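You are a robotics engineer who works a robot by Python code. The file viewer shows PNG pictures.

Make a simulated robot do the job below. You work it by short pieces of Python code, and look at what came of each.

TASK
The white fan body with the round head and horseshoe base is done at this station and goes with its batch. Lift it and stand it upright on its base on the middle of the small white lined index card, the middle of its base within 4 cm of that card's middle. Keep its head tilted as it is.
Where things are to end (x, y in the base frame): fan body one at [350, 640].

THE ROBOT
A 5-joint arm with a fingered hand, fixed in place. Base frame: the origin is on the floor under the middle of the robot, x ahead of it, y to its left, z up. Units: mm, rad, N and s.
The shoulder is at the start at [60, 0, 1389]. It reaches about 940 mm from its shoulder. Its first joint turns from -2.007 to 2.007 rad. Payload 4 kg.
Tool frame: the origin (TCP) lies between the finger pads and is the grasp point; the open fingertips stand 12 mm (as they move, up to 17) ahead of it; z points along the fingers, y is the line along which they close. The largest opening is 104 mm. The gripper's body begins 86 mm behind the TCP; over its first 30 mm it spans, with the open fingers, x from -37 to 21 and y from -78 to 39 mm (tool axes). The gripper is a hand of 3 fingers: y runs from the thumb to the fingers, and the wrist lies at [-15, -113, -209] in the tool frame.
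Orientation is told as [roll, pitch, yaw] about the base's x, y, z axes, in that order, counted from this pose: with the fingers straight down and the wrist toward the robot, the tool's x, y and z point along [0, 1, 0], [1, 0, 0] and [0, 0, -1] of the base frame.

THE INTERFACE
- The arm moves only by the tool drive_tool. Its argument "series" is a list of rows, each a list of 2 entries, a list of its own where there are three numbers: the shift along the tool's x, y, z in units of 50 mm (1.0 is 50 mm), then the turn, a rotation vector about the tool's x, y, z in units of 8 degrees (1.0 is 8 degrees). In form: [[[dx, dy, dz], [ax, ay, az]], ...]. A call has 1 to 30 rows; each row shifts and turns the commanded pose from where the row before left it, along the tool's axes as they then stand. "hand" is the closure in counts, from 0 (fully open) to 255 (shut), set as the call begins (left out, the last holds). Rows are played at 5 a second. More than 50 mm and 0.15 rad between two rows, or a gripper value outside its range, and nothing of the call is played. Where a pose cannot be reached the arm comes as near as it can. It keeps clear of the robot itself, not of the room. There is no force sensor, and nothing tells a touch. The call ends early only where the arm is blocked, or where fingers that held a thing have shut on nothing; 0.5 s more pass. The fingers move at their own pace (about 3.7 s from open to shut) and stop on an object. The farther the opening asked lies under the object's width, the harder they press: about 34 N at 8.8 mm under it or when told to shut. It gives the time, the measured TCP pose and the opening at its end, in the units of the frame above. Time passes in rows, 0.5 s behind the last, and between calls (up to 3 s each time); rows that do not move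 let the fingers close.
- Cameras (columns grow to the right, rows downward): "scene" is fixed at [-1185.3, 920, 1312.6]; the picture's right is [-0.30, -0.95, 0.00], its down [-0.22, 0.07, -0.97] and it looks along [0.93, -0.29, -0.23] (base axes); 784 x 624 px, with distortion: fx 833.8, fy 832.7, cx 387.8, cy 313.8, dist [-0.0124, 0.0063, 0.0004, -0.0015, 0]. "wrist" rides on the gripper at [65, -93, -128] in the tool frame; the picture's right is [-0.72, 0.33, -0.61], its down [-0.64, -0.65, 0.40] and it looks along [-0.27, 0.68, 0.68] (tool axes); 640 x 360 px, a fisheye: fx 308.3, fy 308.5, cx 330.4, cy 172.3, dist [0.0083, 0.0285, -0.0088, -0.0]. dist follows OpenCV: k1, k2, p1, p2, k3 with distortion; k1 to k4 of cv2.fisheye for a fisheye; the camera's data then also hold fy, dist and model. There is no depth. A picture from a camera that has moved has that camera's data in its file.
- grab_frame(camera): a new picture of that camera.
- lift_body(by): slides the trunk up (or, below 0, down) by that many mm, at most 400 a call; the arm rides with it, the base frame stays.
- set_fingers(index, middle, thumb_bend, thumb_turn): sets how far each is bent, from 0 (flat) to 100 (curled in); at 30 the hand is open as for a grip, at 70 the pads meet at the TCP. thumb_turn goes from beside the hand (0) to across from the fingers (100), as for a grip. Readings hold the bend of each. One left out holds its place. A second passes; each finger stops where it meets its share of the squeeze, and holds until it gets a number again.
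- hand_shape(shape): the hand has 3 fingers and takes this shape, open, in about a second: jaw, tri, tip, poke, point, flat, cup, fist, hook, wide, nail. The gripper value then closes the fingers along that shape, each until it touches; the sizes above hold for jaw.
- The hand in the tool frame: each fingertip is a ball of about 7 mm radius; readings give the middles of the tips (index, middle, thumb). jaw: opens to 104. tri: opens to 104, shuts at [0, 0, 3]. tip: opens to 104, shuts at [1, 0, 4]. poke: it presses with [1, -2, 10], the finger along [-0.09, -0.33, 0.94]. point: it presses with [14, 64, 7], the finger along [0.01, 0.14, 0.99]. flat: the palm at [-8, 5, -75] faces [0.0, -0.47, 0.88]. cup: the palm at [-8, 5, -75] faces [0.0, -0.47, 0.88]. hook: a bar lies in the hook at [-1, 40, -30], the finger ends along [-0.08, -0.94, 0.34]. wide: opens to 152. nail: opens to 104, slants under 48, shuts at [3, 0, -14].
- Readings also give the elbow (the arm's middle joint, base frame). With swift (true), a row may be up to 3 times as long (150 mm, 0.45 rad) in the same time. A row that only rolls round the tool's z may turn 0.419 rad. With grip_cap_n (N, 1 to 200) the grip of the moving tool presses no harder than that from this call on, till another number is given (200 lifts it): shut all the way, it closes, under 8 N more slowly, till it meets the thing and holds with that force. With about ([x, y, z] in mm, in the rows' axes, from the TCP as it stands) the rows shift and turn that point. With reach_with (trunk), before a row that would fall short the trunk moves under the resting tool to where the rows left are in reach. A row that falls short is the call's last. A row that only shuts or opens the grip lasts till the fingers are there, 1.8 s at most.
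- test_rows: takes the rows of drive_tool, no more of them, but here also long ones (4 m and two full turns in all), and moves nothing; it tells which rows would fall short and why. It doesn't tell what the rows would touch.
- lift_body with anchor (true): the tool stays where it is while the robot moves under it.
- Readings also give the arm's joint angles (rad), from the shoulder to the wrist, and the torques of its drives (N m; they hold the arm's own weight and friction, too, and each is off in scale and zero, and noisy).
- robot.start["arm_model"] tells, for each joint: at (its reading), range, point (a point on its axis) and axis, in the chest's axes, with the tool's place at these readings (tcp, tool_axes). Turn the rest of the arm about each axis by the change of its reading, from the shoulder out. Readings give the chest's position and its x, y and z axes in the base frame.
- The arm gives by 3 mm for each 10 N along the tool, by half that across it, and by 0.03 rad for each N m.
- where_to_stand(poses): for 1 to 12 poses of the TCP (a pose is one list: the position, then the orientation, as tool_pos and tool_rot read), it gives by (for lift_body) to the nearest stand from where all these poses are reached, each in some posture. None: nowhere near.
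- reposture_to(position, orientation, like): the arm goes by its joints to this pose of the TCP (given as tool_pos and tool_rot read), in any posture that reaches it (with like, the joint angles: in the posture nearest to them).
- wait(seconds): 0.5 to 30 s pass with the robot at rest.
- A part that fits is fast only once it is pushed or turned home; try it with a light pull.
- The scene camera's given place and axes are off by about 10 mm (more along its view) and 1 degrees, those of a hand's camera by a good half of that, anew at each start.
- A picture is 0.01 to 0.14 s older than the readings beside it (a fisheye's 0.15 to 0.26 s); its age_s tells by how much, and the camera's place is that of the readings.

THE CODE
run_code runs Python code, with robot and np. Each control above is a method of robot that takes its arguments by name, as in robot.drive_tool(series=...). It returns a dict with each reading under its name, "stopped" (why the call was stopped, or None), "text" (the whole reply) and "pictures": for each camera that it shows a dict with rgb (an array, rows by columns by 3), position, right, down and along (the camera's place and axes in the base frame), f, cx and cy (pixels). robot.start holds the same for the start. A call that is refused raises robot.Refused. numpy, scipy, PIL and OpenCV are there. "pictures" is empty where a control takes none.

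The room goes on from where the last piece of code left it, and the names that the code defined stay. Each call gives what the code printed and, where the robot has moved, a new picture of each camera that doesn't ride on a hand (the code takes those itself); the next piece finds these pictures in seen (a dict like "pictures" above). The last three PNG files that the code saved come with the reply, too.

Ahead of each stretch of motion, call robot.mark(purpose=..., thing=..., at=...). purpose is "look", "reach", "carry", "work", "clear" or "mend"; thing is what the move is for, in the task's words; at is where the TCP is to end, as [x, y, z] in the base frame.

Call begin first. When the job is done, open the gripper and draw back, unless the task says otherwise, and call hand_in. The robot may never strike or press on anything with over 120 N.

Request:
begin()

```text
The code runs in /workdir/runs/start0.
time_s: 0.0
tool_pos: [276.4, 170.5, 953.7]
tool_rot: [0.005, -0.001, 0.605]
width: 103.5
shape: jaw
bend: [30.0, 30.0, 30.0, 97.0]
fingertips: [[6.5, 58.4, 2.4], [-11.3, 58.5, 5.1], [0.1, -58.3, 2.4]]
joint angles: [-0.611, 1.199, 0.0, 2.541, 0.0, -1.244, 0.01]
joint torques: [-0.08, -14.47, -0.73, 3.16, 0.05, -0.83, 0.05]
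elbow: [329.3, 189.0, 1479.4]
trunk travel left (down, up): [-902.0, 88.0]
chest position: [0.4, 1.1, 1389.1]
chest axes: [[1.0, 0.0, 0.0], [0.0, 1.0, -0.0002], [0.0, 0.0002, 1.0]]
at 0 s; pictures: scene
```

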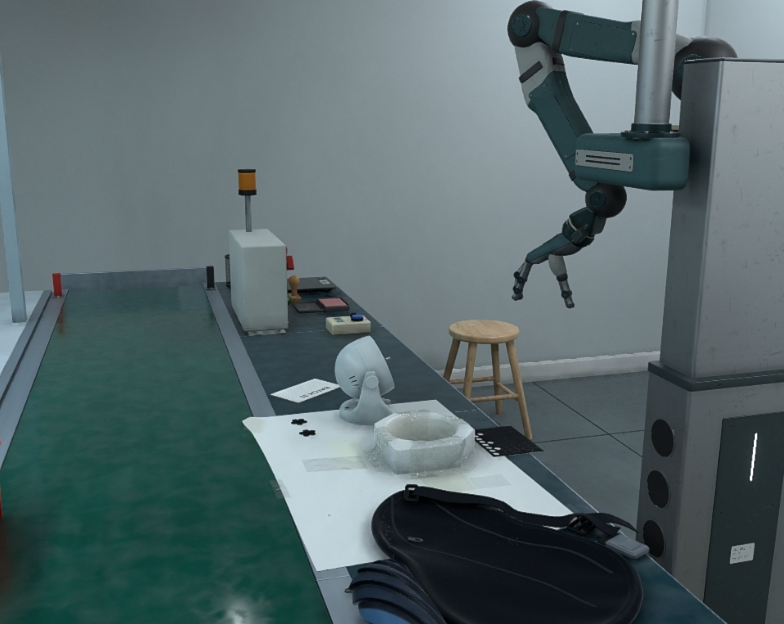

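```python
from PIL import Image
import json
print({k:v for k,v in robot.start.items() if k not in('pictures',)})
s=robot.grab_frame(camera='scene'); w=robot.grab_frame(camera='wrist')
S0=s['pictures']['scene']; W0=w['pictures']['wrist']
for p in (S0,W0): print({k:v for k,v in p.items() if k!='rgb'})
Image.fromarray(W0['rgb']).resize((1280,720),Image.LANCZOS).save('w0.png')
Image.fromarray(S0['rgb']).crop((250,300,490,480)).resize((1440,1080),Image.LANCZOS).save('s0.png')
```

```text
{'stopped': None, 'text': 'time_s: 0.0\ntool_pos: [276.4, 170.5, 953.7]\ntool_rot: [0.005, -0.001, 0.605]\nwidth: 103.5\nshape: jaw\nbend: [30.0, 30.0, 30.0, 97.0]\nfingertips: [[6.5, 58.4, 2.4], [-11.3, 58.5, 5.1], [0.1, -58.3, 2.4]]\njoint angles: [-0.611, 1.199, 0.0, 2.541, 0.0, -1.244, 0.01]\njoint torques: [-0.08, -14.47, -0.73, 3.16, 0.05, -0.83, 0.05]\nelbow: [329.3, 189.0, 1479.4]\ntrunk travel left (down, up): [-902.0, 88.0]\nchest position: [0.4, 1.1, 1389.1]\nchest axes: [[1.0, 0.0, 0.0], [0.0, 1.0, -0.0002], [0.0, 0.0002, 1.0]]', 'time_s': 0.0, 'tool_pos': [276.4, 170.5, 953.7], 'tool_rot': [0.005, -0.001, 0.605], 'width': 103.5, 'shape': 'jaw', 'bend': [30.0, 30.0, 30.0, 97.0], 'fingertips': [[6.5, 58.4, 2.4], [-11.3, 58.5, 5.1], [0.1, -58.3, 2.4]], 'joint angles': [-0.611, 1.199, 0.0, 2.541, 0.0, -1.244, 0.01], 'joint torques': [-0.08, -14.47, -0.73, 3.16, 0.05, -0.83, 0.05], 'elbow': [329.3, 189.0, 1479.4], 'trunk travel left (down, up)': [-902.0, 88.0], 'chest position': [0.4, 1.1, 1389.1], 'chest axes': [[1.0, 0.0, 0.0], [0.0, 1.0, -0.0002], [0.0, 0.0002, 1.0]], 'arm_model': {'at': [-0.61174, 1.19922, 0.0, 2.54033, 0.0, -1.24372, 0.00977], 'range': [[-1.95477, 1.95477], [-0.31416, 2.70526], [0.0, 0.0], [0.03491, 2.56563], [0.0, 0.0], [-2.00713, 2.00713], [-3.00197, 3.00197]],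 'point': [[60.0, -0.2, -99.9], [60.0, -0.2, 0.1], [137.6, 54.2, 37.0], [329.9, 189.1, 88.5], [302.9, 170.2, -26.3], [191.8, 92.3, -225.6], [226.3, 116.5, -281.5]], 'axis': [[0.0, 0.0002, -1.0], [-0.5743, 0.8187, 0.0001], [0.0, 0.0, 0.0], [-0.5743, 0.8187, 0.0001], [0.0, 0.0, 0.0], [-0.5743, 0.8187, 0.0001], [0.4926, 0.3457, -0.7986]], 'slides': [False, False, False, False, False, False, False], 'tcp': [275.9, 170.2, -434.8], 'tool_axes': [[-0.5679, 0.8231, 0.006], [0.8231, 0.5679, 0.0], [-0.0034, 0.0049, -1.0]]}}
{'position': array([-1185.3,   920. ,  1312.6]), 'right': array([-0.299 , -0.9542,  0.    ]), 'down': array([-0.2218,  0.0695, -0.9726]), 'along': array([ 0.9281, -0.2909, -0.2325]), 'f': 833.8, 'cx': 387.8, 'cy': 313.8, 'fy': 832.7, 'dist': array([-0.0124,  0.0063,  0.0004, -0.0015,  0.    ]), 'model': 'radial', 'age_s': 0.111}
{'position': array([ 164. ,  172. , 1081.6]), 'right': array([ 0.6778, -0.4092,  0.611 ]), 'down': array([-0.1745, -0.8967, -0.4068]), 'along': array([ 0.7143,  0.1692, -0.6791]), 'f': 308.3, 'cx': 330.4, 'cy': 172.3, 'fy': 308.5, 'dist': array([ 0.0083,  0.0285, -0.0088, -0.    ]), 'model': 'fisheye', 'age_s': 0.237}
at 0 s; pictures: w0.png, s0.png
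```

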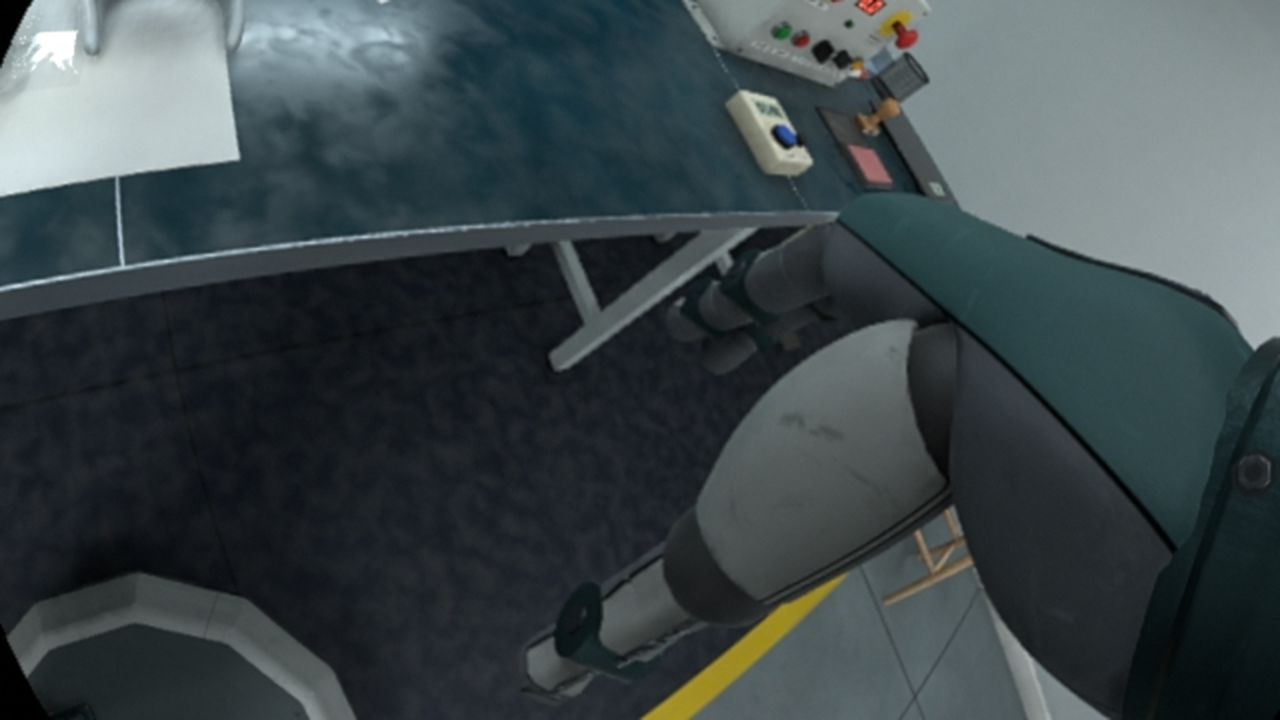

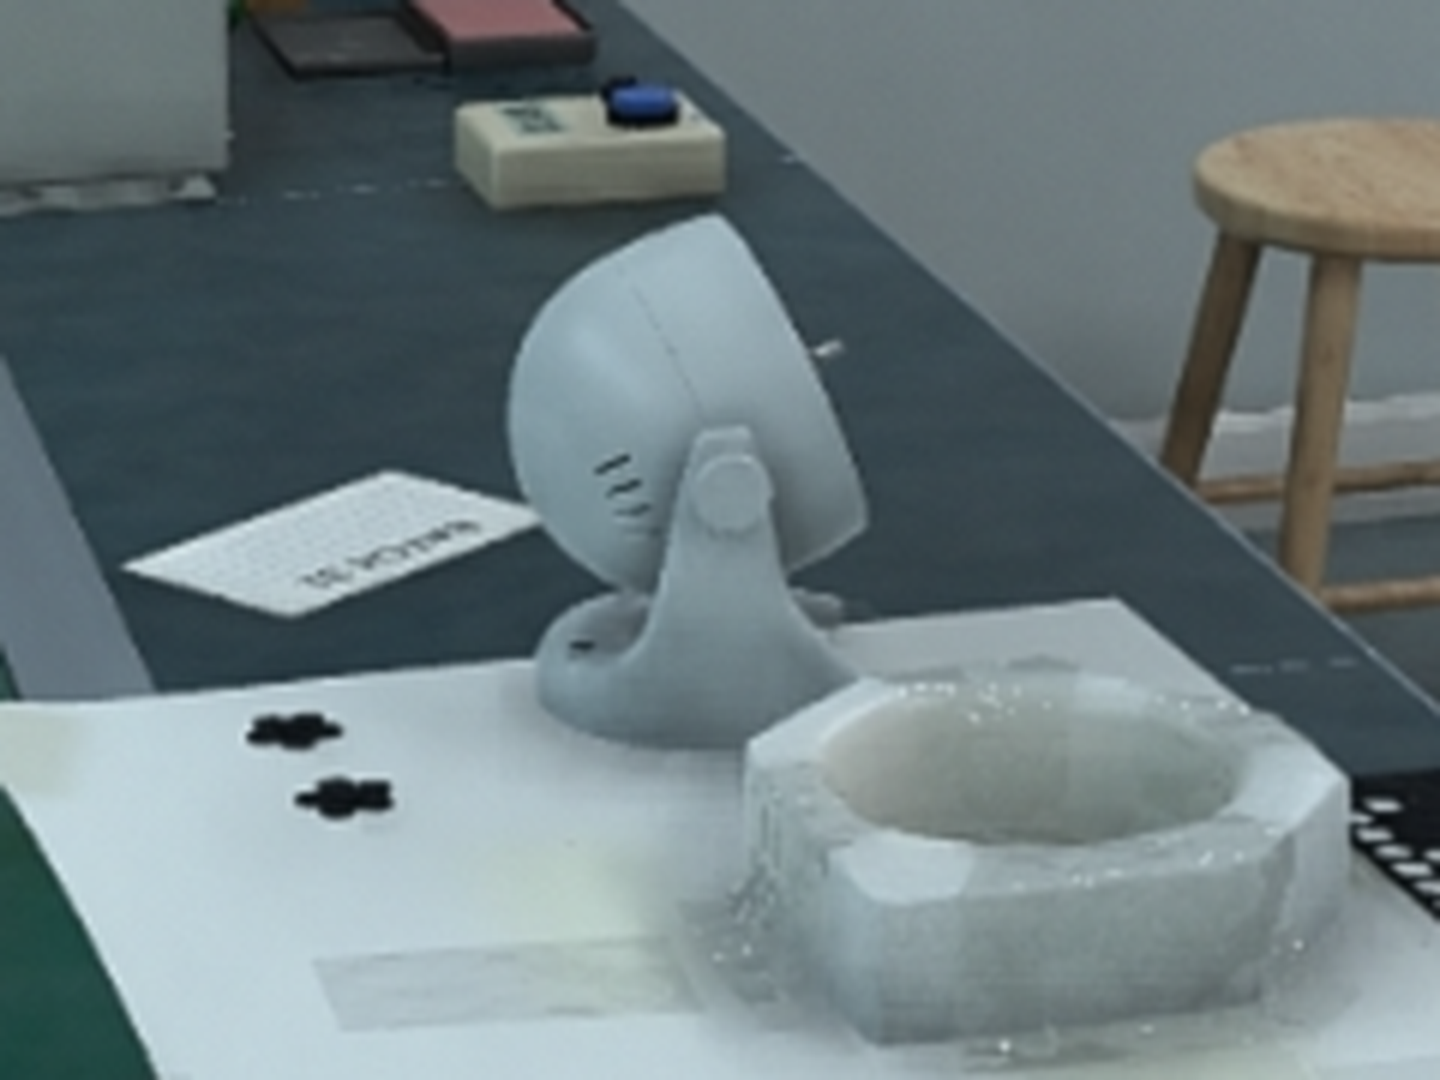

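```python
import cv2
from scipy.spatial.transform import Rotation as Rot
np.set_printoptions(precision=3,suppress=True,linewidth=150)
def KK(p): return np.array([[p['f'],0,p['cx']],[0,p['fy'],p['cy']],[0,0,1.]])
def RR(p): return np.array([p['right'],p['down'],p['along']]).T
def ray(p,u,v):
    pt=np.array([[[u,v]]],float)
    if p['model']=='fisheye':
        x=(u-p['cx'])/p['f']; y=(v-p['cy'])/p['fy']; td=np.hypot(x,y); t=td; k=p['dist']
        for _ in range(30): t=td/(1+k[0]*t**2+k[1]*t**4+k[2]*t**6+k[3]*t**8)
        d=np.array([np.sin(t)*x/td,np.sin(t)*y/td,np.cos(t)])
    else:
        q=cv2.undistortPoints(pt,KK(p),np.array(p['dist']))[0,0]; d=np.array([q[0],q[1],1.])
    d=RR(p)@d; return d/np.linalg.norm(d)
def proj(p,P):
    P=np.atleast_2d(P).astype(float); c=(P-p['position'])@RR(p); k=p['dist']
    if p['model']=='fisheye':
        r=np.hypot(c[:,0],c[:,1]); t=np.arctan2(r,c[:,2]); td=t*(1+k[0]*t**2+k[1]*t**4+k[2]*t**6+k[3]*t**8)
        return np.c_[p['cx']+p['f']*td*c[:,0]/r,p['cy']+p['fy']*td*c[:,1]/r]
    return cv2.projectPoints(c,np.zeros(3),np.zeros(3),KK(p),np.array(k))[0][:,0]
def onz(p,u,v,z):
    d=ray(p,u,v); return p['position']+d*(z-p['position'][2])/d[2]
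def onax(p,u,v,ax,val):
    d=ray(p,u,v); return p['position']+d*(val-p['position'][ax])/d[ax]
def tri(obs):
    A=np.zeros((3,3));b=np.zeros(3);L=[]
    for p,u,v in obs:
        d=ray(p,u,v);M=np.eye(3)-np.outer(d,d);A+=M;b+=M@p['position'];L.append((M,p['position']))
    X=np.linalg.solve(A,b); return X,[round(np.linalg.norm(M@(X-c)),1) for M,c in L]
def sc(x,y): return (250+(x+.5)/6-.5,300+(y+.5)/6-.5)
for z in (740,760,780,800):
    print(z,[onz(S0,*sc(*q),z)[:2] for q in [(122,568),(390,470),(550,518),(290,617)]])
print('sheet corner',tri([(S0,*sc(1117,598)),(W0,119.5,79.5)]))
print('line end',tri([(S0,*sc(1385,660)),(W0,61,132.5)]))
print('blue',tri([(S0,*sc(642,97)),(W0,393,67.5)]))
for q in [(6.5,58.4,2.4),(-11.3,58.5,5.1),(0.1,-58.3,2.4)]:
    R=np.array(robot.start['arm_model']['tool_axes']).T
    P=np.array(robot.start['tool_pos'])+R@q
    print(P,proj(S0,P),proj(W0,P)*2)
Image.fromarray(S0['rgb']).crop((480,180,660,330)).resize((1080,900),Image.LANCZOS).save('s1.png')
Image.fromarray(W0['rgb']).crop((0,0,240,140)).resize((1440,840),Image.LANCZOS).save('w1.png')
```

```text
740 [array([479.188, 658.043]), array([560.733, 544.081]), array([488.063, 501.233]), array([411.106, 612.06 ])]
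760 [array([421.05 , 667.192]), array([499.747, 557.211]), array([429.615, 515.86 ]), array([355.346, 622.816])]
780 [array([362.912, 676.342]), array([438.761, 570.341]), array([371.167, 530.487]), array([299.586, 633.572])]
800 [array([304.774, 685.492]), array([377.775, 583.472]), array([312.719, 545.113]), array([243.826, 644.328])]
sheet corner (array([217.208, 392.77 , 795.121]), [np.float64(9.3), np.float64(9.3)])
line end (array([147.994, 335.198, 792.048]), [np.float64(12.1), np.float64(12.1)])
blue (array([704.132, 407.598, 842.731]), [np.float64(2.7), np.float64(2.7)])
[320.77  209.027 951.339] [[500.333 297.989]] [[695.107 322.041]]
[330.951 194.446 948.532] [[504.698 297.858]] [[726.049 358.63 ]]
[228.348 137.486 951.301] [[553.951 305.344]] [[565.645 661.171]]
at 0 s; pictures: s1.png, w1.png
```

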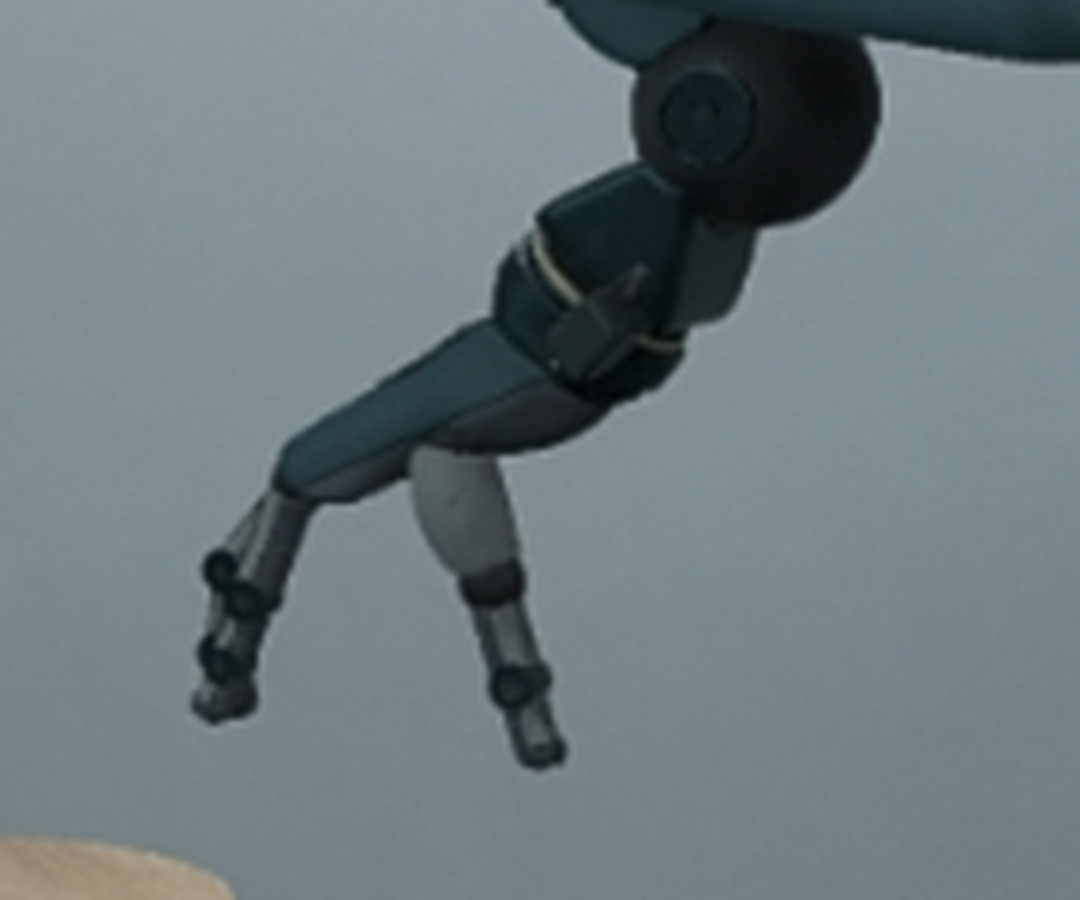

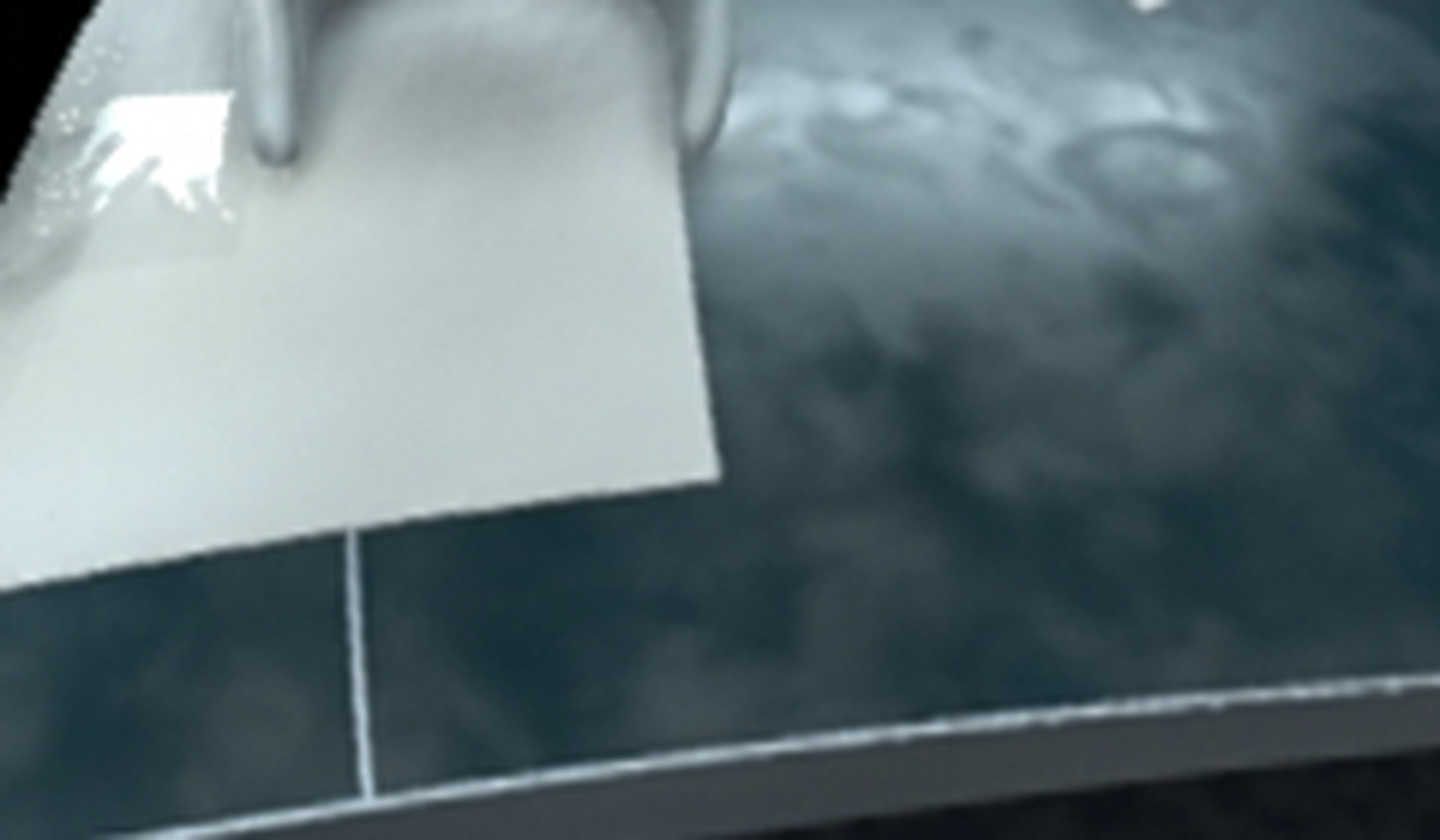

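```python
from scipy.optimize import least_squares
R0=np.array([[0,1,0],[1,0,0],[0,0,-1.]]).T
def toolR(rot): return Rot.from_euler('xyz',rot).as_matrix()@R0
def torot(R): return Rot.from_matrix(R@R0.T).as_euler('xyz')
print(toolR(robot.start['tool_rot']).T)
def adj(p,x,Rt=np.eye(3)):
    q=dict(p); Rc=Rot.from_rotvec(Rt@x[:3]).as_matrix()@RR(p)
    q['right'],q['down'],q['along']=Rc.T; q['position']=p['position']+Rt@x[3:6]; return q
Rt0=toolR(robot.start['tool_rot']); P0=np.array(robot.start['tool_pos'])
def s1(x,y): return (480+(x+.5)/6-.5,180+(y+.5)/6-.5)
def w1(x,y): return ((x+.5)/6-.5,(y+.5)/6-.5)
tips=[P0+Rt0@np.array(t) for t in robot.start['fingertips']]
cardpx=[sc(*q) for q in [(122,568),(390,470),(550,518),(290,617)]]
def res(x):
    S=adj(S0,x[:6]);W=adj(W0,x[6:12],Rt0);z=x[12]
    r=list(x[:3]/.012)+list(x[3:6]/8)+list(x[6:9]/.007)+list(x[9:12]/4)
    r+=list((proj(S,tips[2])[0]-s1(540,745))/1)+list((proj(S,tips[0])[0]-s1(214,700))/1)
    r+=list((proj(W,tips[2])[0]-(276,333))/3)+list((proj(W,tips[0])[0]-(344.5,159))/2)+list((proj(W,tips[1])[0]-(361,177))/2)
    r+=list((proj(S,onz(W,*w1(720,480),z))[0]-sc(1117,598))/.7)
    r+=list((proj(S,onz(W,*w1(368,797),z))[0]-sc(1380,660))/1.5)
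    r+=list((proj(S,onz(W,*w1(1148,12),z))[0]-sc(550,518))/1.5)
    r+=list((proj(S,x[13:16])[0]-sc(642,97)))+list(proj(W,x[13:16])[0]-(393,67.5))
    c=np.mean([onz(S,*q,z) for q in cardpx],0)
    r+=list((c[:2]-(350,640))/8)
    return np.array(r)
o=least_squares(res,np.r_[np.zeros(12),790,704,407,842],x_scale=np.r_[[.01]*3,[10]*3,[.01]*3,[10]*7]);print(o.x,o.fun)
X=o.x;S=adj(S0,X[:6]);W=adj(W0,X[6:12],Rt0);ZT=X[12]
C=[onz(S,*q,ZT) for q in cardpx];print(C,np.mean(C,0),[np.linalg.norm(C[i]-C[i-1]) for i in range(4)])
print('toes',onz(W,*w1(278,165),ZT+3),onz(W,*w1(695,157),ZT+3))
print('base near',onz(S,*sc(700,750),ZT),'base back',onz(S,*sc(535,690),ZT))
```

```text
[[-0.569  0.822  0.005]
 [ 0.823  0.569  0.001]
 [-0.002  0.005 -1.   ]]
[ -0.001   0.004   0.016   1.574   4.168   0.791   0.001  -0.002   0.     -2.756   2.119   1.231 782.477 759.282 428.856 821.766] [-0.055  0.317  1.334  0.197  0.521  0.099  0.107 -0.27   0.012 -0.689  0.53   0.308 -0.128  0.11   0.247 -0.108  0.403 -0.497  0.089  0.045 -0.259
  0.352  0.025 -0.056 -0.111 -0.61  -0.178  0.283  0.047  0.141  0.094 -0.096  0.138 -0.571]
[array([344.755, 707.986, 782.477]), array([420.558, 604.792, 782.477]), array([355.371, 564.253, 782.477]), array([283.719, 664.683, 782.477])] [351.101 635.428 782.477] [np.float64(74.83696905348819), np.float64(128.0433929016659), np.float64(76.7642596778241), np.float64(123.36992292303)]
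toes [140.244 498.259 785.477] [230.186 497.733 785.477]
base near [137.692 571.29  782.477] base back [199.275 605.993 782.477]
at 0 s; pictures: none, as the robot has not moved
```

```python
ims=[robot.grab_frame(camera='scene')['pictures']['scene']['rgb'].astype(float) for _ in range(6)]
Savg=np.mean(ims,0).astype(np.uint8)
for n,q in dict(top=(718,213),rimbot=(868,530),back=(508,410),seamtop=(615,252),shaft=(842,346),shaft0=(812,352),bot=(640,592),baseback=(535,690),b1=(550,310),b2=(545,525)).items():
    print(n,onax(S,*sc(*q),0,185))
for n,q in dict(knob=(727,492),armtop=(722,430),armL=(665,560),armR=(780,560)).items():
    print(n,onax(S,*sc(*q),0,128))
im=Image.fromarray(Savg).crop((320,325,420,435)).resize((1200,1320),Image.BICUBIC)
a=np.array(im).astype(float);a=np.clip((a-70)*2,0,255).astype(np.uint8)
Image.fromarray(a).save('s2.png')
```

```text
top [185.    552.475 930.597]
rimbot [185.    506.07  828.234]
back [185.    616.302 875.642]
seamtop [185.    583.685 921.124]
shaft [185.    514.39  886.699]
shaft0 [185.    523.691 885.612]
bot [185.    576.914 815.519]
baseback [185.    609.278 787.957]
b1 [185.    603.356 905.064]
b2 [185.    605.629 839.219]
knob [128.    565.581 863.844]
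armtop [128.    566.999 882.504]
armL [128.   583.96 845.16]
armR [128.    549.868 841.865]
at 0 s; pictures: s2.png
```

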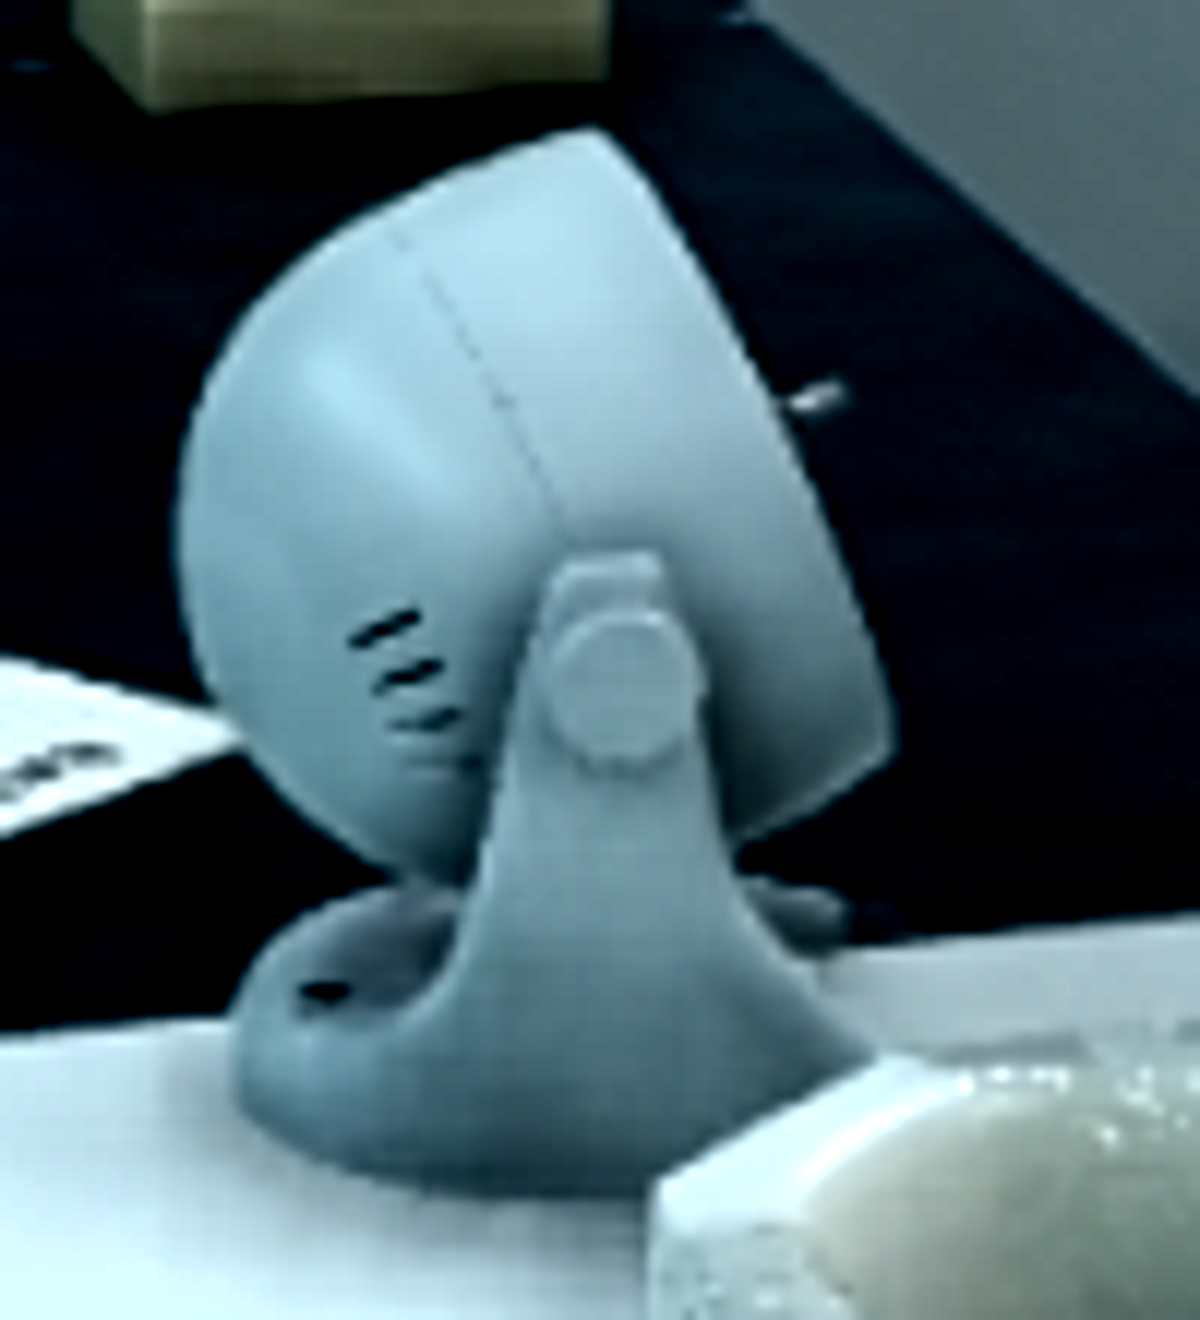

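```python
AM=robot.start['arm_model'];CH=np.array(robot.start['chest position']);ACT=[0,1,3,5,6]
def fk(q,ch=None):
    ch=CH if ch is None else ch
    R=np.array(AM['tool_axes']).T;U,_,V=np.linalg.svd(R);R=U@V;p=np.array(AM['tcp'])
    for i in ACT[::-1]:
        a=np.array(AM['axis'][i]);a/=np.linalg.norm(a);M=Rot.from_rotvec(a*(q[i]-AM['at'][i])).as_matrix();c=np.array(AM['point'][i])
        p=c+M@(p-c);R=M@R
    return p+ch,R
def pose(P,pitch):
    # tool y-z plane in the arm's plane; pitch: fingers swung outward from straight down (deg)
    P=np.array(P,float);r=np.hypot(P[0]-60.4,P[1]-.9);yaw=np.arctan2(P[1]-.9,P[0]-60.4)-np.arcsin(15/r)
    return P,toolR([0,-np.radians(pitch),yaw])
def rows_of(start,poses):
    p,R=start;out=[]
    for p2,R2 in poses:
        out.append([(R.T@(p2-p)/50).tolist(),(Rot.from_matrix(R.T@R2).as_rotvec()/np.radians(8)).tolist()]);p,R=p2,R2
    return out
def ease(n):
    t=np.arange(1,n+1)/n;return t*t*(3-2*t)
def cur(r): return np.array(r['tool_pos']),toolR(r['tool_rot'])
def camat(P,R):
    q=dict(W);Rc=R@Rt0.T@RR(W);q['right'],q['down'],q['along']=Rc.T;q['position']=P+R@Rt0.T@(W['position']-P0);return q
def cyl(P): return np.array([np.hypot(P[0]-60,P[1]),np.arctan2(P[1],P[0]-60),P[2]])
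def uncyl(c): return np.array([60+c[0]*np.cos(c[1]),c[0]*np.sin(c[1]),c[2]])
PA=np.array([150,410,985.])
path=[pose(uncyl(cyl(P0)+(cyl(PA)-cyl(P0))*s),30*s) for s in ease(16)]
rows=rows_of((P0,Rt0),path)
print(np.abs(np.array(rows)).max(0),np.linalg.norm(np.array(rows),axis=2).max(0))
print(robot.test_rows(series=rows)['text'])
c=camat(*path[-1]);print(c['position'],proj(c,[[185,552,930],[185,506,828],[120,550,871],[250,550,871],[350,640,782]]))
```

```text
[[0.474 0.241 0.034]
 [0.35  0.158 0.46 ]] [0.531 0.588]
would fall short: row 5, 6, 7, 8, 9, 10, 11, 12, 13, 14, 15, 16 (row 5: the arm would meet the robot's body; short by 19.0 mm and 0.07 rad; another posture of the arm reaches the last pose; with reach_with the robot looks for a place from which the rows are in reach)
fingertips at the last pose, as now bent (base frame): [[157.0, 461.0, 1012.0], [174.0, 459.0, 1011.0], [137.0, 361.0, 954.0]]
[  53.957  289.512 1049.82 ] [[284.995 187.302]
 [227.287 275.2  ]
 [200.195 193.775]
 [294.828 248.476]
 [298.678 265.361]]
at 0 s; pictures: scene
```

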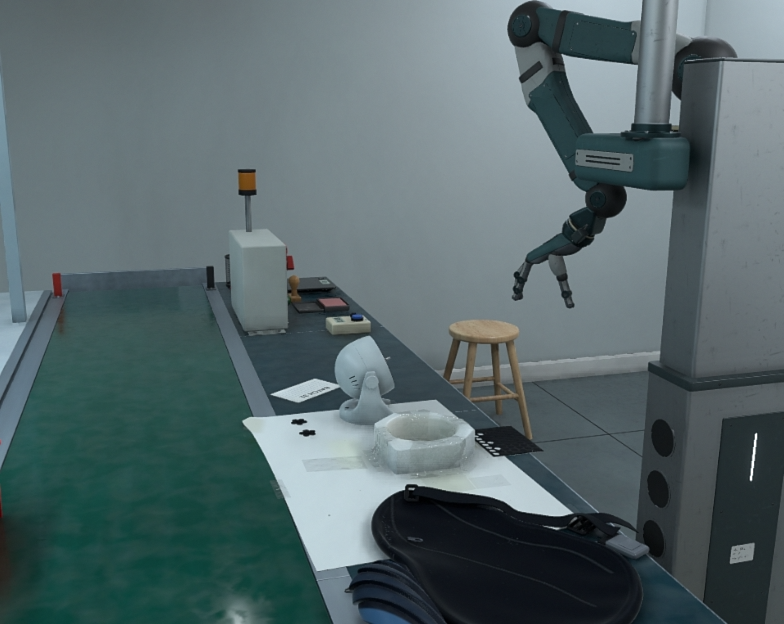

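```python
for x in(-100,-50,0,50,100): print(x,onax(S,577,135,0,x),onax(S,577,180,0,x),onax(S,640,190,0,x),onax(S,655,60,0,x))
Image.fromarray(Savg).crop((480,0,784,330)).resize((1216,1320),Image.LANCZOS).save('s1.png')
def test(poses,start):
    t=robot.test_rows(series=rows_of(start,poses))['text'];return t.split('\n')[0]
for PA,pt in [((150,410,985),0),((150,410,985),15),((160,460,1000),15),((160,460,1000),30),((170,500,1000),30),((170,480,960),45),((170,480,960),60)]:
    PA=np.array(PA,float)
    path=[pose(uncyl(cyl(P0)+(cyl(PA)-cyl(P0))*s),pt*s) for s in ease(16)]
    print(PA,pt,test(path,(P0,Rt0)))
```

```text
-100 [-100.     322.69  1282.234] [-100.     318.883 1218.646] [-100.     213.436 1201.921] [-100.     203.78  1387.235]
-50 [ -50.     294.94  1280.797] [ -50.     290.957 1214.274] [ -50.     180.645 1196.778] [ -50.     170.544 1390.642]
0 [   0.     267.189 1279.359] [   0.     263.031 1209.903] [   0.     147.853 1191.635] [   0.     137.307 1394.049]
50 [  50.     239.439 1277.922] [  50.     235.105 1205.532] [  50.     115.062 1186.492] [  50.     104.07  1397.456]
100 [ 100.     211.688 1276.484] [ 100.     207.179 1201.16 ] [ 100.      82.271 1181.349] [ 100.      70.834 1400.863]
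[150. 410. 985.] 0 would fall short: row 7, 8, 9, 10, 11, 12, 13, 14, 15, 16 (row 7: the arm would meet the robot's body; short by 8.0 mm and 0.017 rad; another posture of the arm reaches the last pose; with reach_with the robot looks for a place from which the rows are in reach)
[150. 410. 985.] 15 would fall short: row 5, 6, 7, 8, 9, 10, 11, 12, 13, 14, 15, 16 (row 5: the arm would meet the robot's body; short by 4.0 mm and 0.017 rad; another posture of the arm reaches the last pose; with reach_with the robot looks for a place from which the rows are in reach)
[ 160.  460. 1000.] 15 would fall short: row 7, 8, 9, 10, 11, 12, 13, 14, 15, 16 (row 7: the arm would meet the robot's body; short by 4.0 mm and 0.0 rad; another posture of the arm reaches the last pose; with reach_with the robot looks for a place from which the rows are in reach)
[ 160.  460. 1000.] 30 would fall short: row 6, 7, 8, 9, 10, 11, 12, 13, 14, 15, 16 (row 6: the arm would meet the robot's body; short by 17.0 mm and 0.052 rad; another posture of the arm reaches the last pose; with reach_with the robot looks for a place from which the rows are in reach)
[ 170.  500. 1000.] 30 would fall short: row 8, 9, 10, 11, 12, 13, 14, 15, 16 (row 8: the arm would meet the robot's body; short by 18.0 mm and 0.052 rad; another posture of the arm reaches the last pose; with reach_with the robot looks for a place from which the rows are in reach)
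[170. 480. 960.] 45 would fall short: row 8, 9, 10, 11, 12, 13, 14, 15, 16 (row 8: the arm would meet the robot's body; short by 11.0 mm and 0.035 rad; another posture of the arm reaches the last pose; with reach_with the robot looks for a place from which the rows are in reach)
[170. 480. 960.] 60 every row is in reach
at 0 s; pictures: scene, s1.png
```

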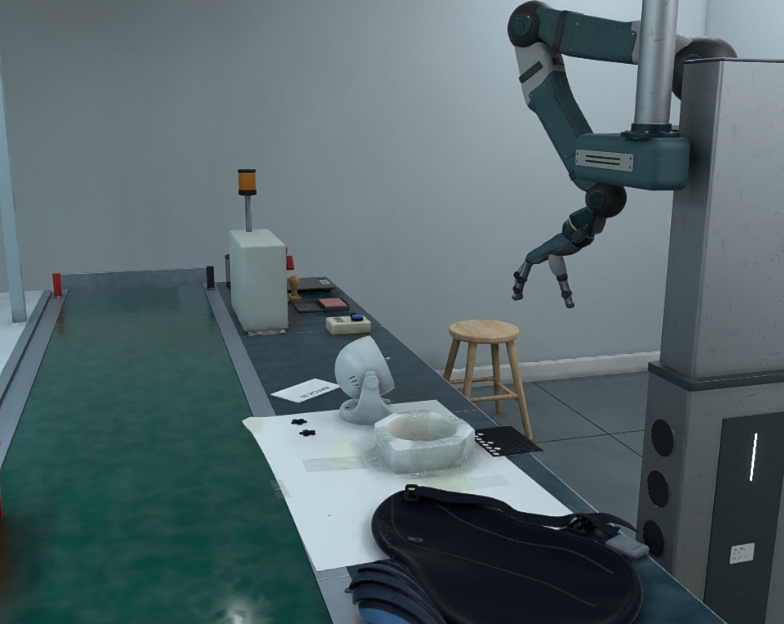

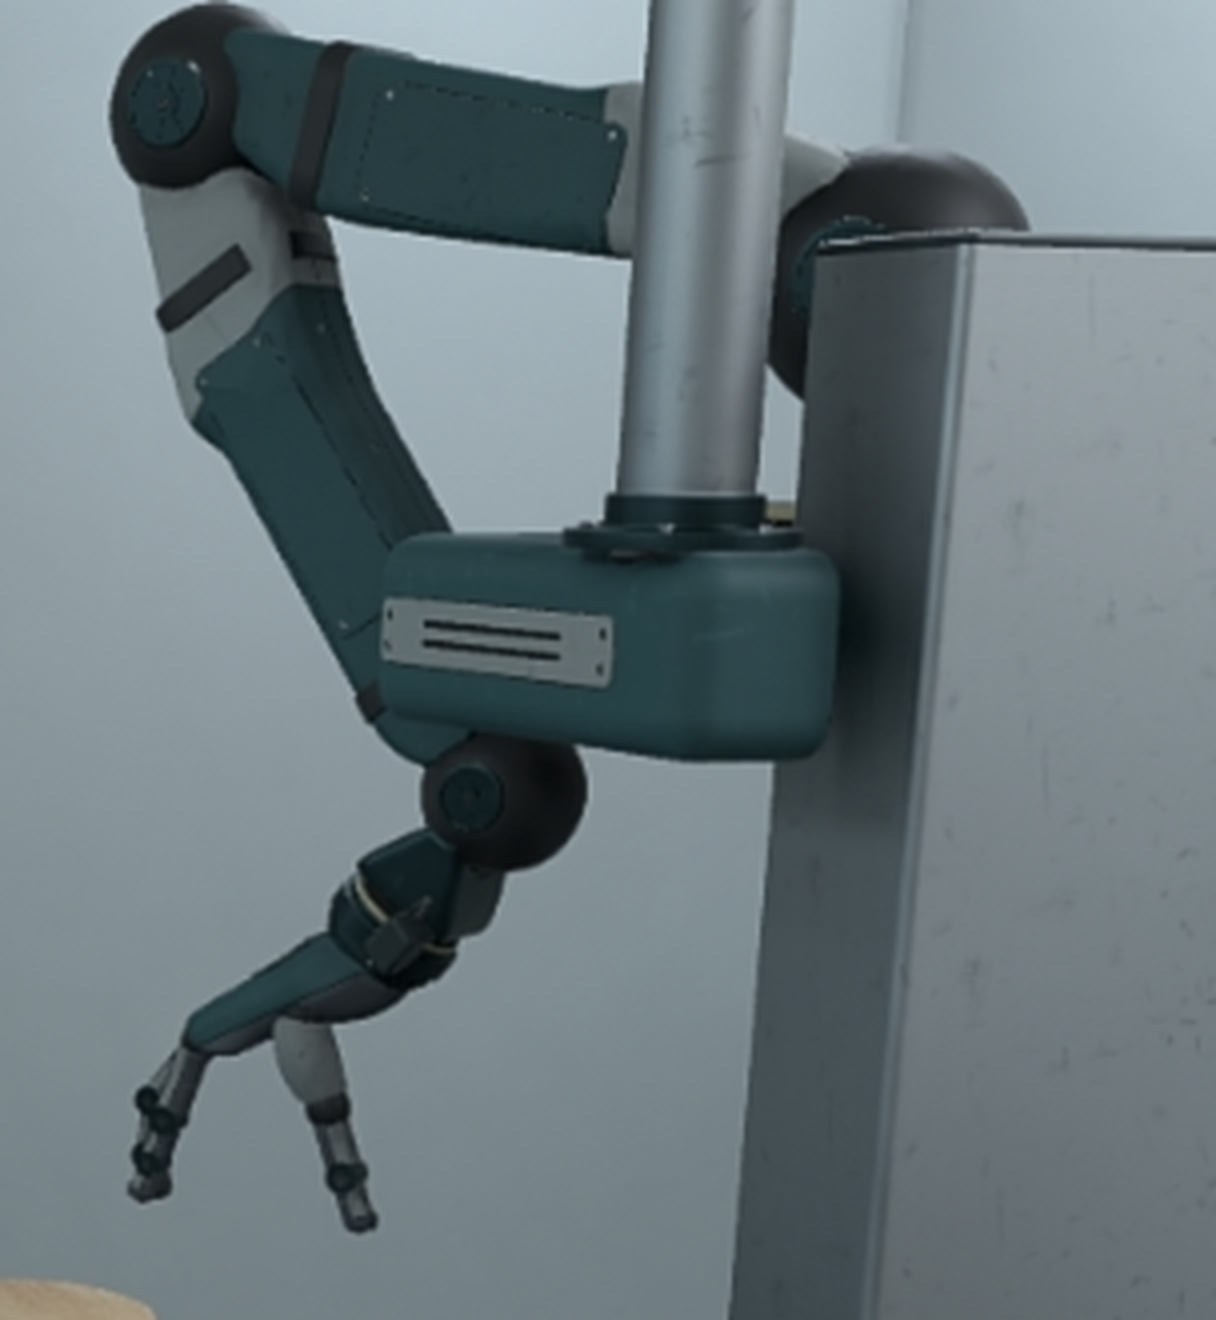

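```python
for PA,pt in [((155,430,930),60),((155,430,950),55),((155,430,950),45),((155,430,930),45),((155,430,930),30),((160,450,960),55),((160,450,975),65),((155,430,980),65)]:
    PA=np.array(PA,float)
    for lead in (1,1.6):
        path=[]
        for t in np.arange(1,17)/16:
            s=t*t*(3-2*t);t2=min(1,t*lead);s2=t2*t2*(3-2*t2)
            path.append(pose(uncyl(cyl(P0)+(cyl(PA)-cyl(P0))*[s2,s,s2]),pt*s2))
        print(PA,pt,lead,test(path,(P0,Rt0))[:130])
    c=camat(*path[-1]);print('   ',c['position'],proj(c,[[185,552,930],[185,506,828],[120,550,871],[250,550,871],[350,640,782]]).round().tolist())
```

```text
[155. 430. 930.] 60 1 would fall short: row 12, 13, 14, 16 (row 12: joint 4 at its end (1 is at the shoulder); short by 24.0 mm and 0.105 rad; no clear 
[155. 430. 930.] 60 1.6 would fall short: row 7, 8, 9, 10, 11, 12, 13, 14, 15, 16 (row 7: joint 4 at its end (1 is at the shoulder); short by 6.0 mm and 0
    [ 55.621 296.335 915.838] [[275.0, 210.0], [222.0, 322.0], [180.0, 220.0], [286.0, 291.0], [271.0, 338.0]]
[155. 430. 950.] 55 1 would fall short: row 6, 7, 8, 9, 10, 11, 12, 13, 14 (row 6: the arm would meet the robot's body; short by 18.0 mm and 0.07 rad; n
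[155. 430. 950.] 55 1.6 would fall short: row 8, 9, 10, 11, 12, 13, 14, 15, 16 (row 8: joint 4 at its end (1 is at the shoulder); short by 6.0 mm and 0.03
    [ 55.46  295.707 949.329] [[269.0, 217.0], [213.0, 328.0], [173.0, 229.0], [280.0, 295.0], [270.0, 333.0]]
[155. 430. 950.] 45 1 would fall short: row 6, 7, 8, 9, 10, 11, 12, 13, 14, 15, 16 (row 6: the arm would meet the robot's body; short by 18.0 mm and 0.0
[155. 430. 950.] 45 1.6 every row is in reach
    [ 56.015 297.873 976.222] [[284.0, 198.0], [223.0, 304.0], [189.0, 208.0], [293.0, 272.0], [286.0, 303.0]]
[155. 430. 930.] 45 1 would fall short: row 7, 8, 9, 10, 11, 12, 13, 14, 15, 16 (row 7: the arm would meet the robot's body; short by 10.0 mm and 0.035 
[155. 430. 930.] 45 1.6 every row is in reach
    [ 56.015 297.873 956.222] [[298.0, 182.0], [237.0, 290.0], [202.0, 192.0], [305.0, 259.0], [294.0, 294.0]]
[155. 430. 930.] 30 1 would fall short: row 7, 8, 9, 10, 11, 12, 13, 14, 15, 16 (row 7: the arm would meet the robot's body; short by 7.0 mm and 0.017 r
[155. 430. 930.] 30 1.6 every row is in reach
    [ 58.994 309.483 994.82 ] [[322.0, 157.0], [254.0, 259.0], [225.0, 164.0], [327.0, 230.0], [321.0, 254.0]]
[160. 450. 960.] 55 1 would fall short: row 6, 7, 8, 9, 10, 11, 12, 13, 14, 15, 16 (row 6: the arm would meet the robot's body; short by 3.0 mm and 0.01
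[160. 450. 960.] 55 1.6 would fall short: row 10, 11, 12, 13, 14, 16 (row 10: joint 4 at its end (1 is at the shoulder); short by 19.0 mm and 0.052 rad; n
    [ 60.497 315.68  959.329] [[265.0, 231.0], [206.0, 349.0], [162.0, 244.0], [278.0, 311.0], [268.0, 345.0]]
[160. 450. 975.] 65 1 would fall short: row 5, 6, 7, 10, 11, 12, 13, 14, 15, 16 (row 5: the arm would meet the robot's body; short by 15.0 mm and 0.07 r
[160. 450. 975.] 65 1.6 would fall short: row 7, 8, 9, 10, 11, 12, 13, 14, 15, 16 (row 7: joint 4 at its end (1 is at the shoulder); short by 22.0 mm and 
    [ 61.11  318.071 947.455] [[243.0, 263.0], [188.0, 389.0], [137.0, 279.0], [259.0, 346.0], [250.0, 384.0]]
[155. 430. 980.] 65 1 would fall short: row 4, 5, 6, 7, 8, 9, 10, 11, 12, 13, 14 (row 4: the arm would meet the robot's body; short by 11.0 mm and 0.052
[155. 430. 980.] 65 1.6 would fall short: row 7, 8, 9, 10, 11, 12, 13, 14, 15, 16 (row 7: joint 4 at its end (1 is at the shoulder); short by 32.0 mm and 
    [ 56.073 298.099 952.455] [[236.0, 263.0], [184.0, 379.0], [138.0, 277.0], [252.0, 341.0], [245.0, 379.0]]
at 0 s; pictures: scene
```

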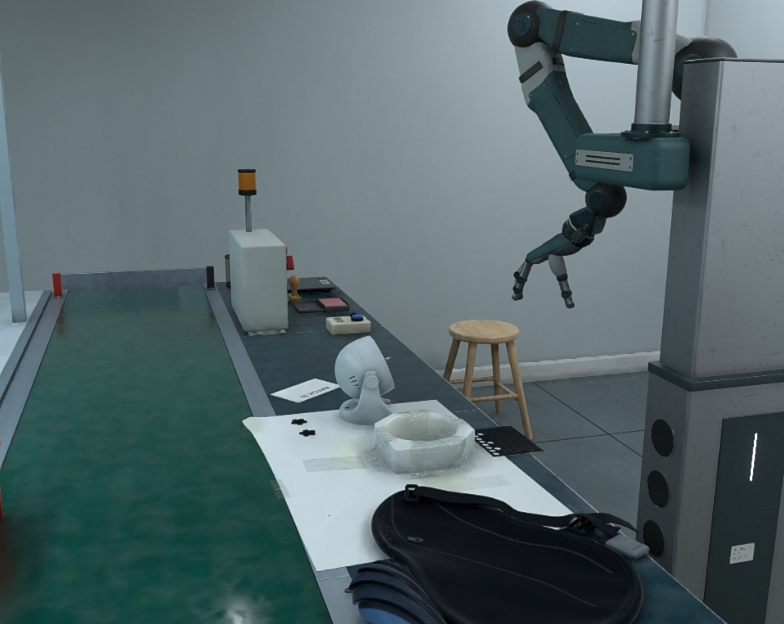

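```python
sm=lambda t:(lambda u:u*u*(3-2*u))(min(1,max(0,t)))
PA=np.array([160,440,950.])
path=[pose(uncyl(cyl(P0)+(cyl(PA)-cyl(P0))*[sm(t*1.8),sm(t),sm(t*1.8)]),45*sm(t*1.5)) for t in np.arange(1,19)/18]
tt=test(path,(P0,Rt0));print(tt)
def show(r): print({k:r[k] for k in('stopped','time_s','tool_pos','tool_rot','width','bend','fingertips','joint angles','joint torques','chest position')})
def wpic(name):
    g=robot.grab_frame(camera='wrist');p=adj(g['pictures']['wrist'],X[6:12],toolR(g['tool_rot']));p['raw']=g['pictures']['wrist'];p['tool']=cur(g)
    Image.fromarray(p['rgb']).resize((1600,900),Image.LANCZOS).save(name);return p
if tt.startswith('every'):
    robot.mark(purpose='reach',thing='white fan body',at=PA.tolist())
    r=robot.drive_tool(series=rows_of((P0,Rt0),path));show(r);CMD=path[-1]
    W1=wpic('w1.png')
```

```text
every row is in reach
{'stopped': None, 'time_s': 4.0, 'tool_pos': [159.5, 441.3, 950.0], 'tool_rot': [0.0, -0.786, 1.316], 'width': 103.7, 'bend': [30.0, 30.0, 30.0, 97.0], 'fingertips': [[6.5, 58.4, 2.4], [-11.3, 58.5, 5.1], [0.1, -58.3, 2.4]], 'joint angles': [-1.314, 1.56, 0.0, 2.019, 0.0, -1.871, 0.0], 'joint torques': [-0.11, -16.06, -0.44, 1.94, 0.08, -1.25, 0.09], 'chest position': [0.4, 1.3, 1389.1]}
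Traceback (most recent call last):
  File "code8", line 12, in <module>
    W1=wpic('w1.png')
  File "code8", line 7, in wpic
    g=robot.grab_frame(camera='wrist');p=adj(g['pictures']['wrist'],X[6:12],toolR(g['tool_rot']));p['raw']=g['pictures']['wrist'];p['tool']=cur(g)
                                                                                  ~^^^^^^^^^^^^
KeyError: 'tool_rot'
at 4 s; pictures: scene
```

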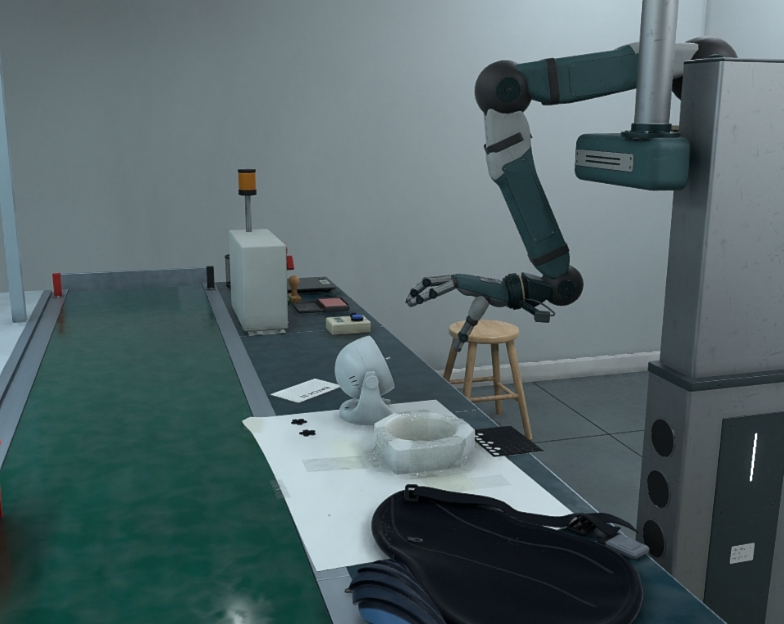

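```python
def wpic(name,n=3):
    gs=[robot.grab_frame(camera='wrist')['pictures']['wrist'] for _ in range(n)]
    g=dict(gs[-1]);g['rgb']=np.mean([a['rgb'] for a in gs],0).astype(np.uint8)
    Rt=RR(g)@RR(W0).T@Rt0
    p=adj(g,X[6:12],Rt);p['raw']=g;p['tool']=(g['position']-Rt@Rt0.T@(W0['position']-P0),Rt)
    Image.fromarray(p['rgb']).resize((1600,900),Image.LANCZOS).save(name);return p
def spic(n=4): return np.mean([robot.grab_frame(camera='scene')['pictures']['scene']['rgb'] for _ in range(n)],0).astype(np.uint8)
W1=wpic('w1.png');r1=r;print(W1['tool'][0],torot(W1['tool'][1]))
Image.fromarray(W1['rgb']).crop((140,170,360,360)).resize((1320,1140),Image.BICUBIC).save('w2.png')
S1=spic();Image.fromarray(S1).crop((320,250,500,430)).resize((1080,1080),Image.BICUBIC).save('s1.png')
```

```text
[160.455 440.08  950.489] [-0.002 -0.787  1.318]
at 4 s; pictures: w1.png, w2.png, s1.png
```

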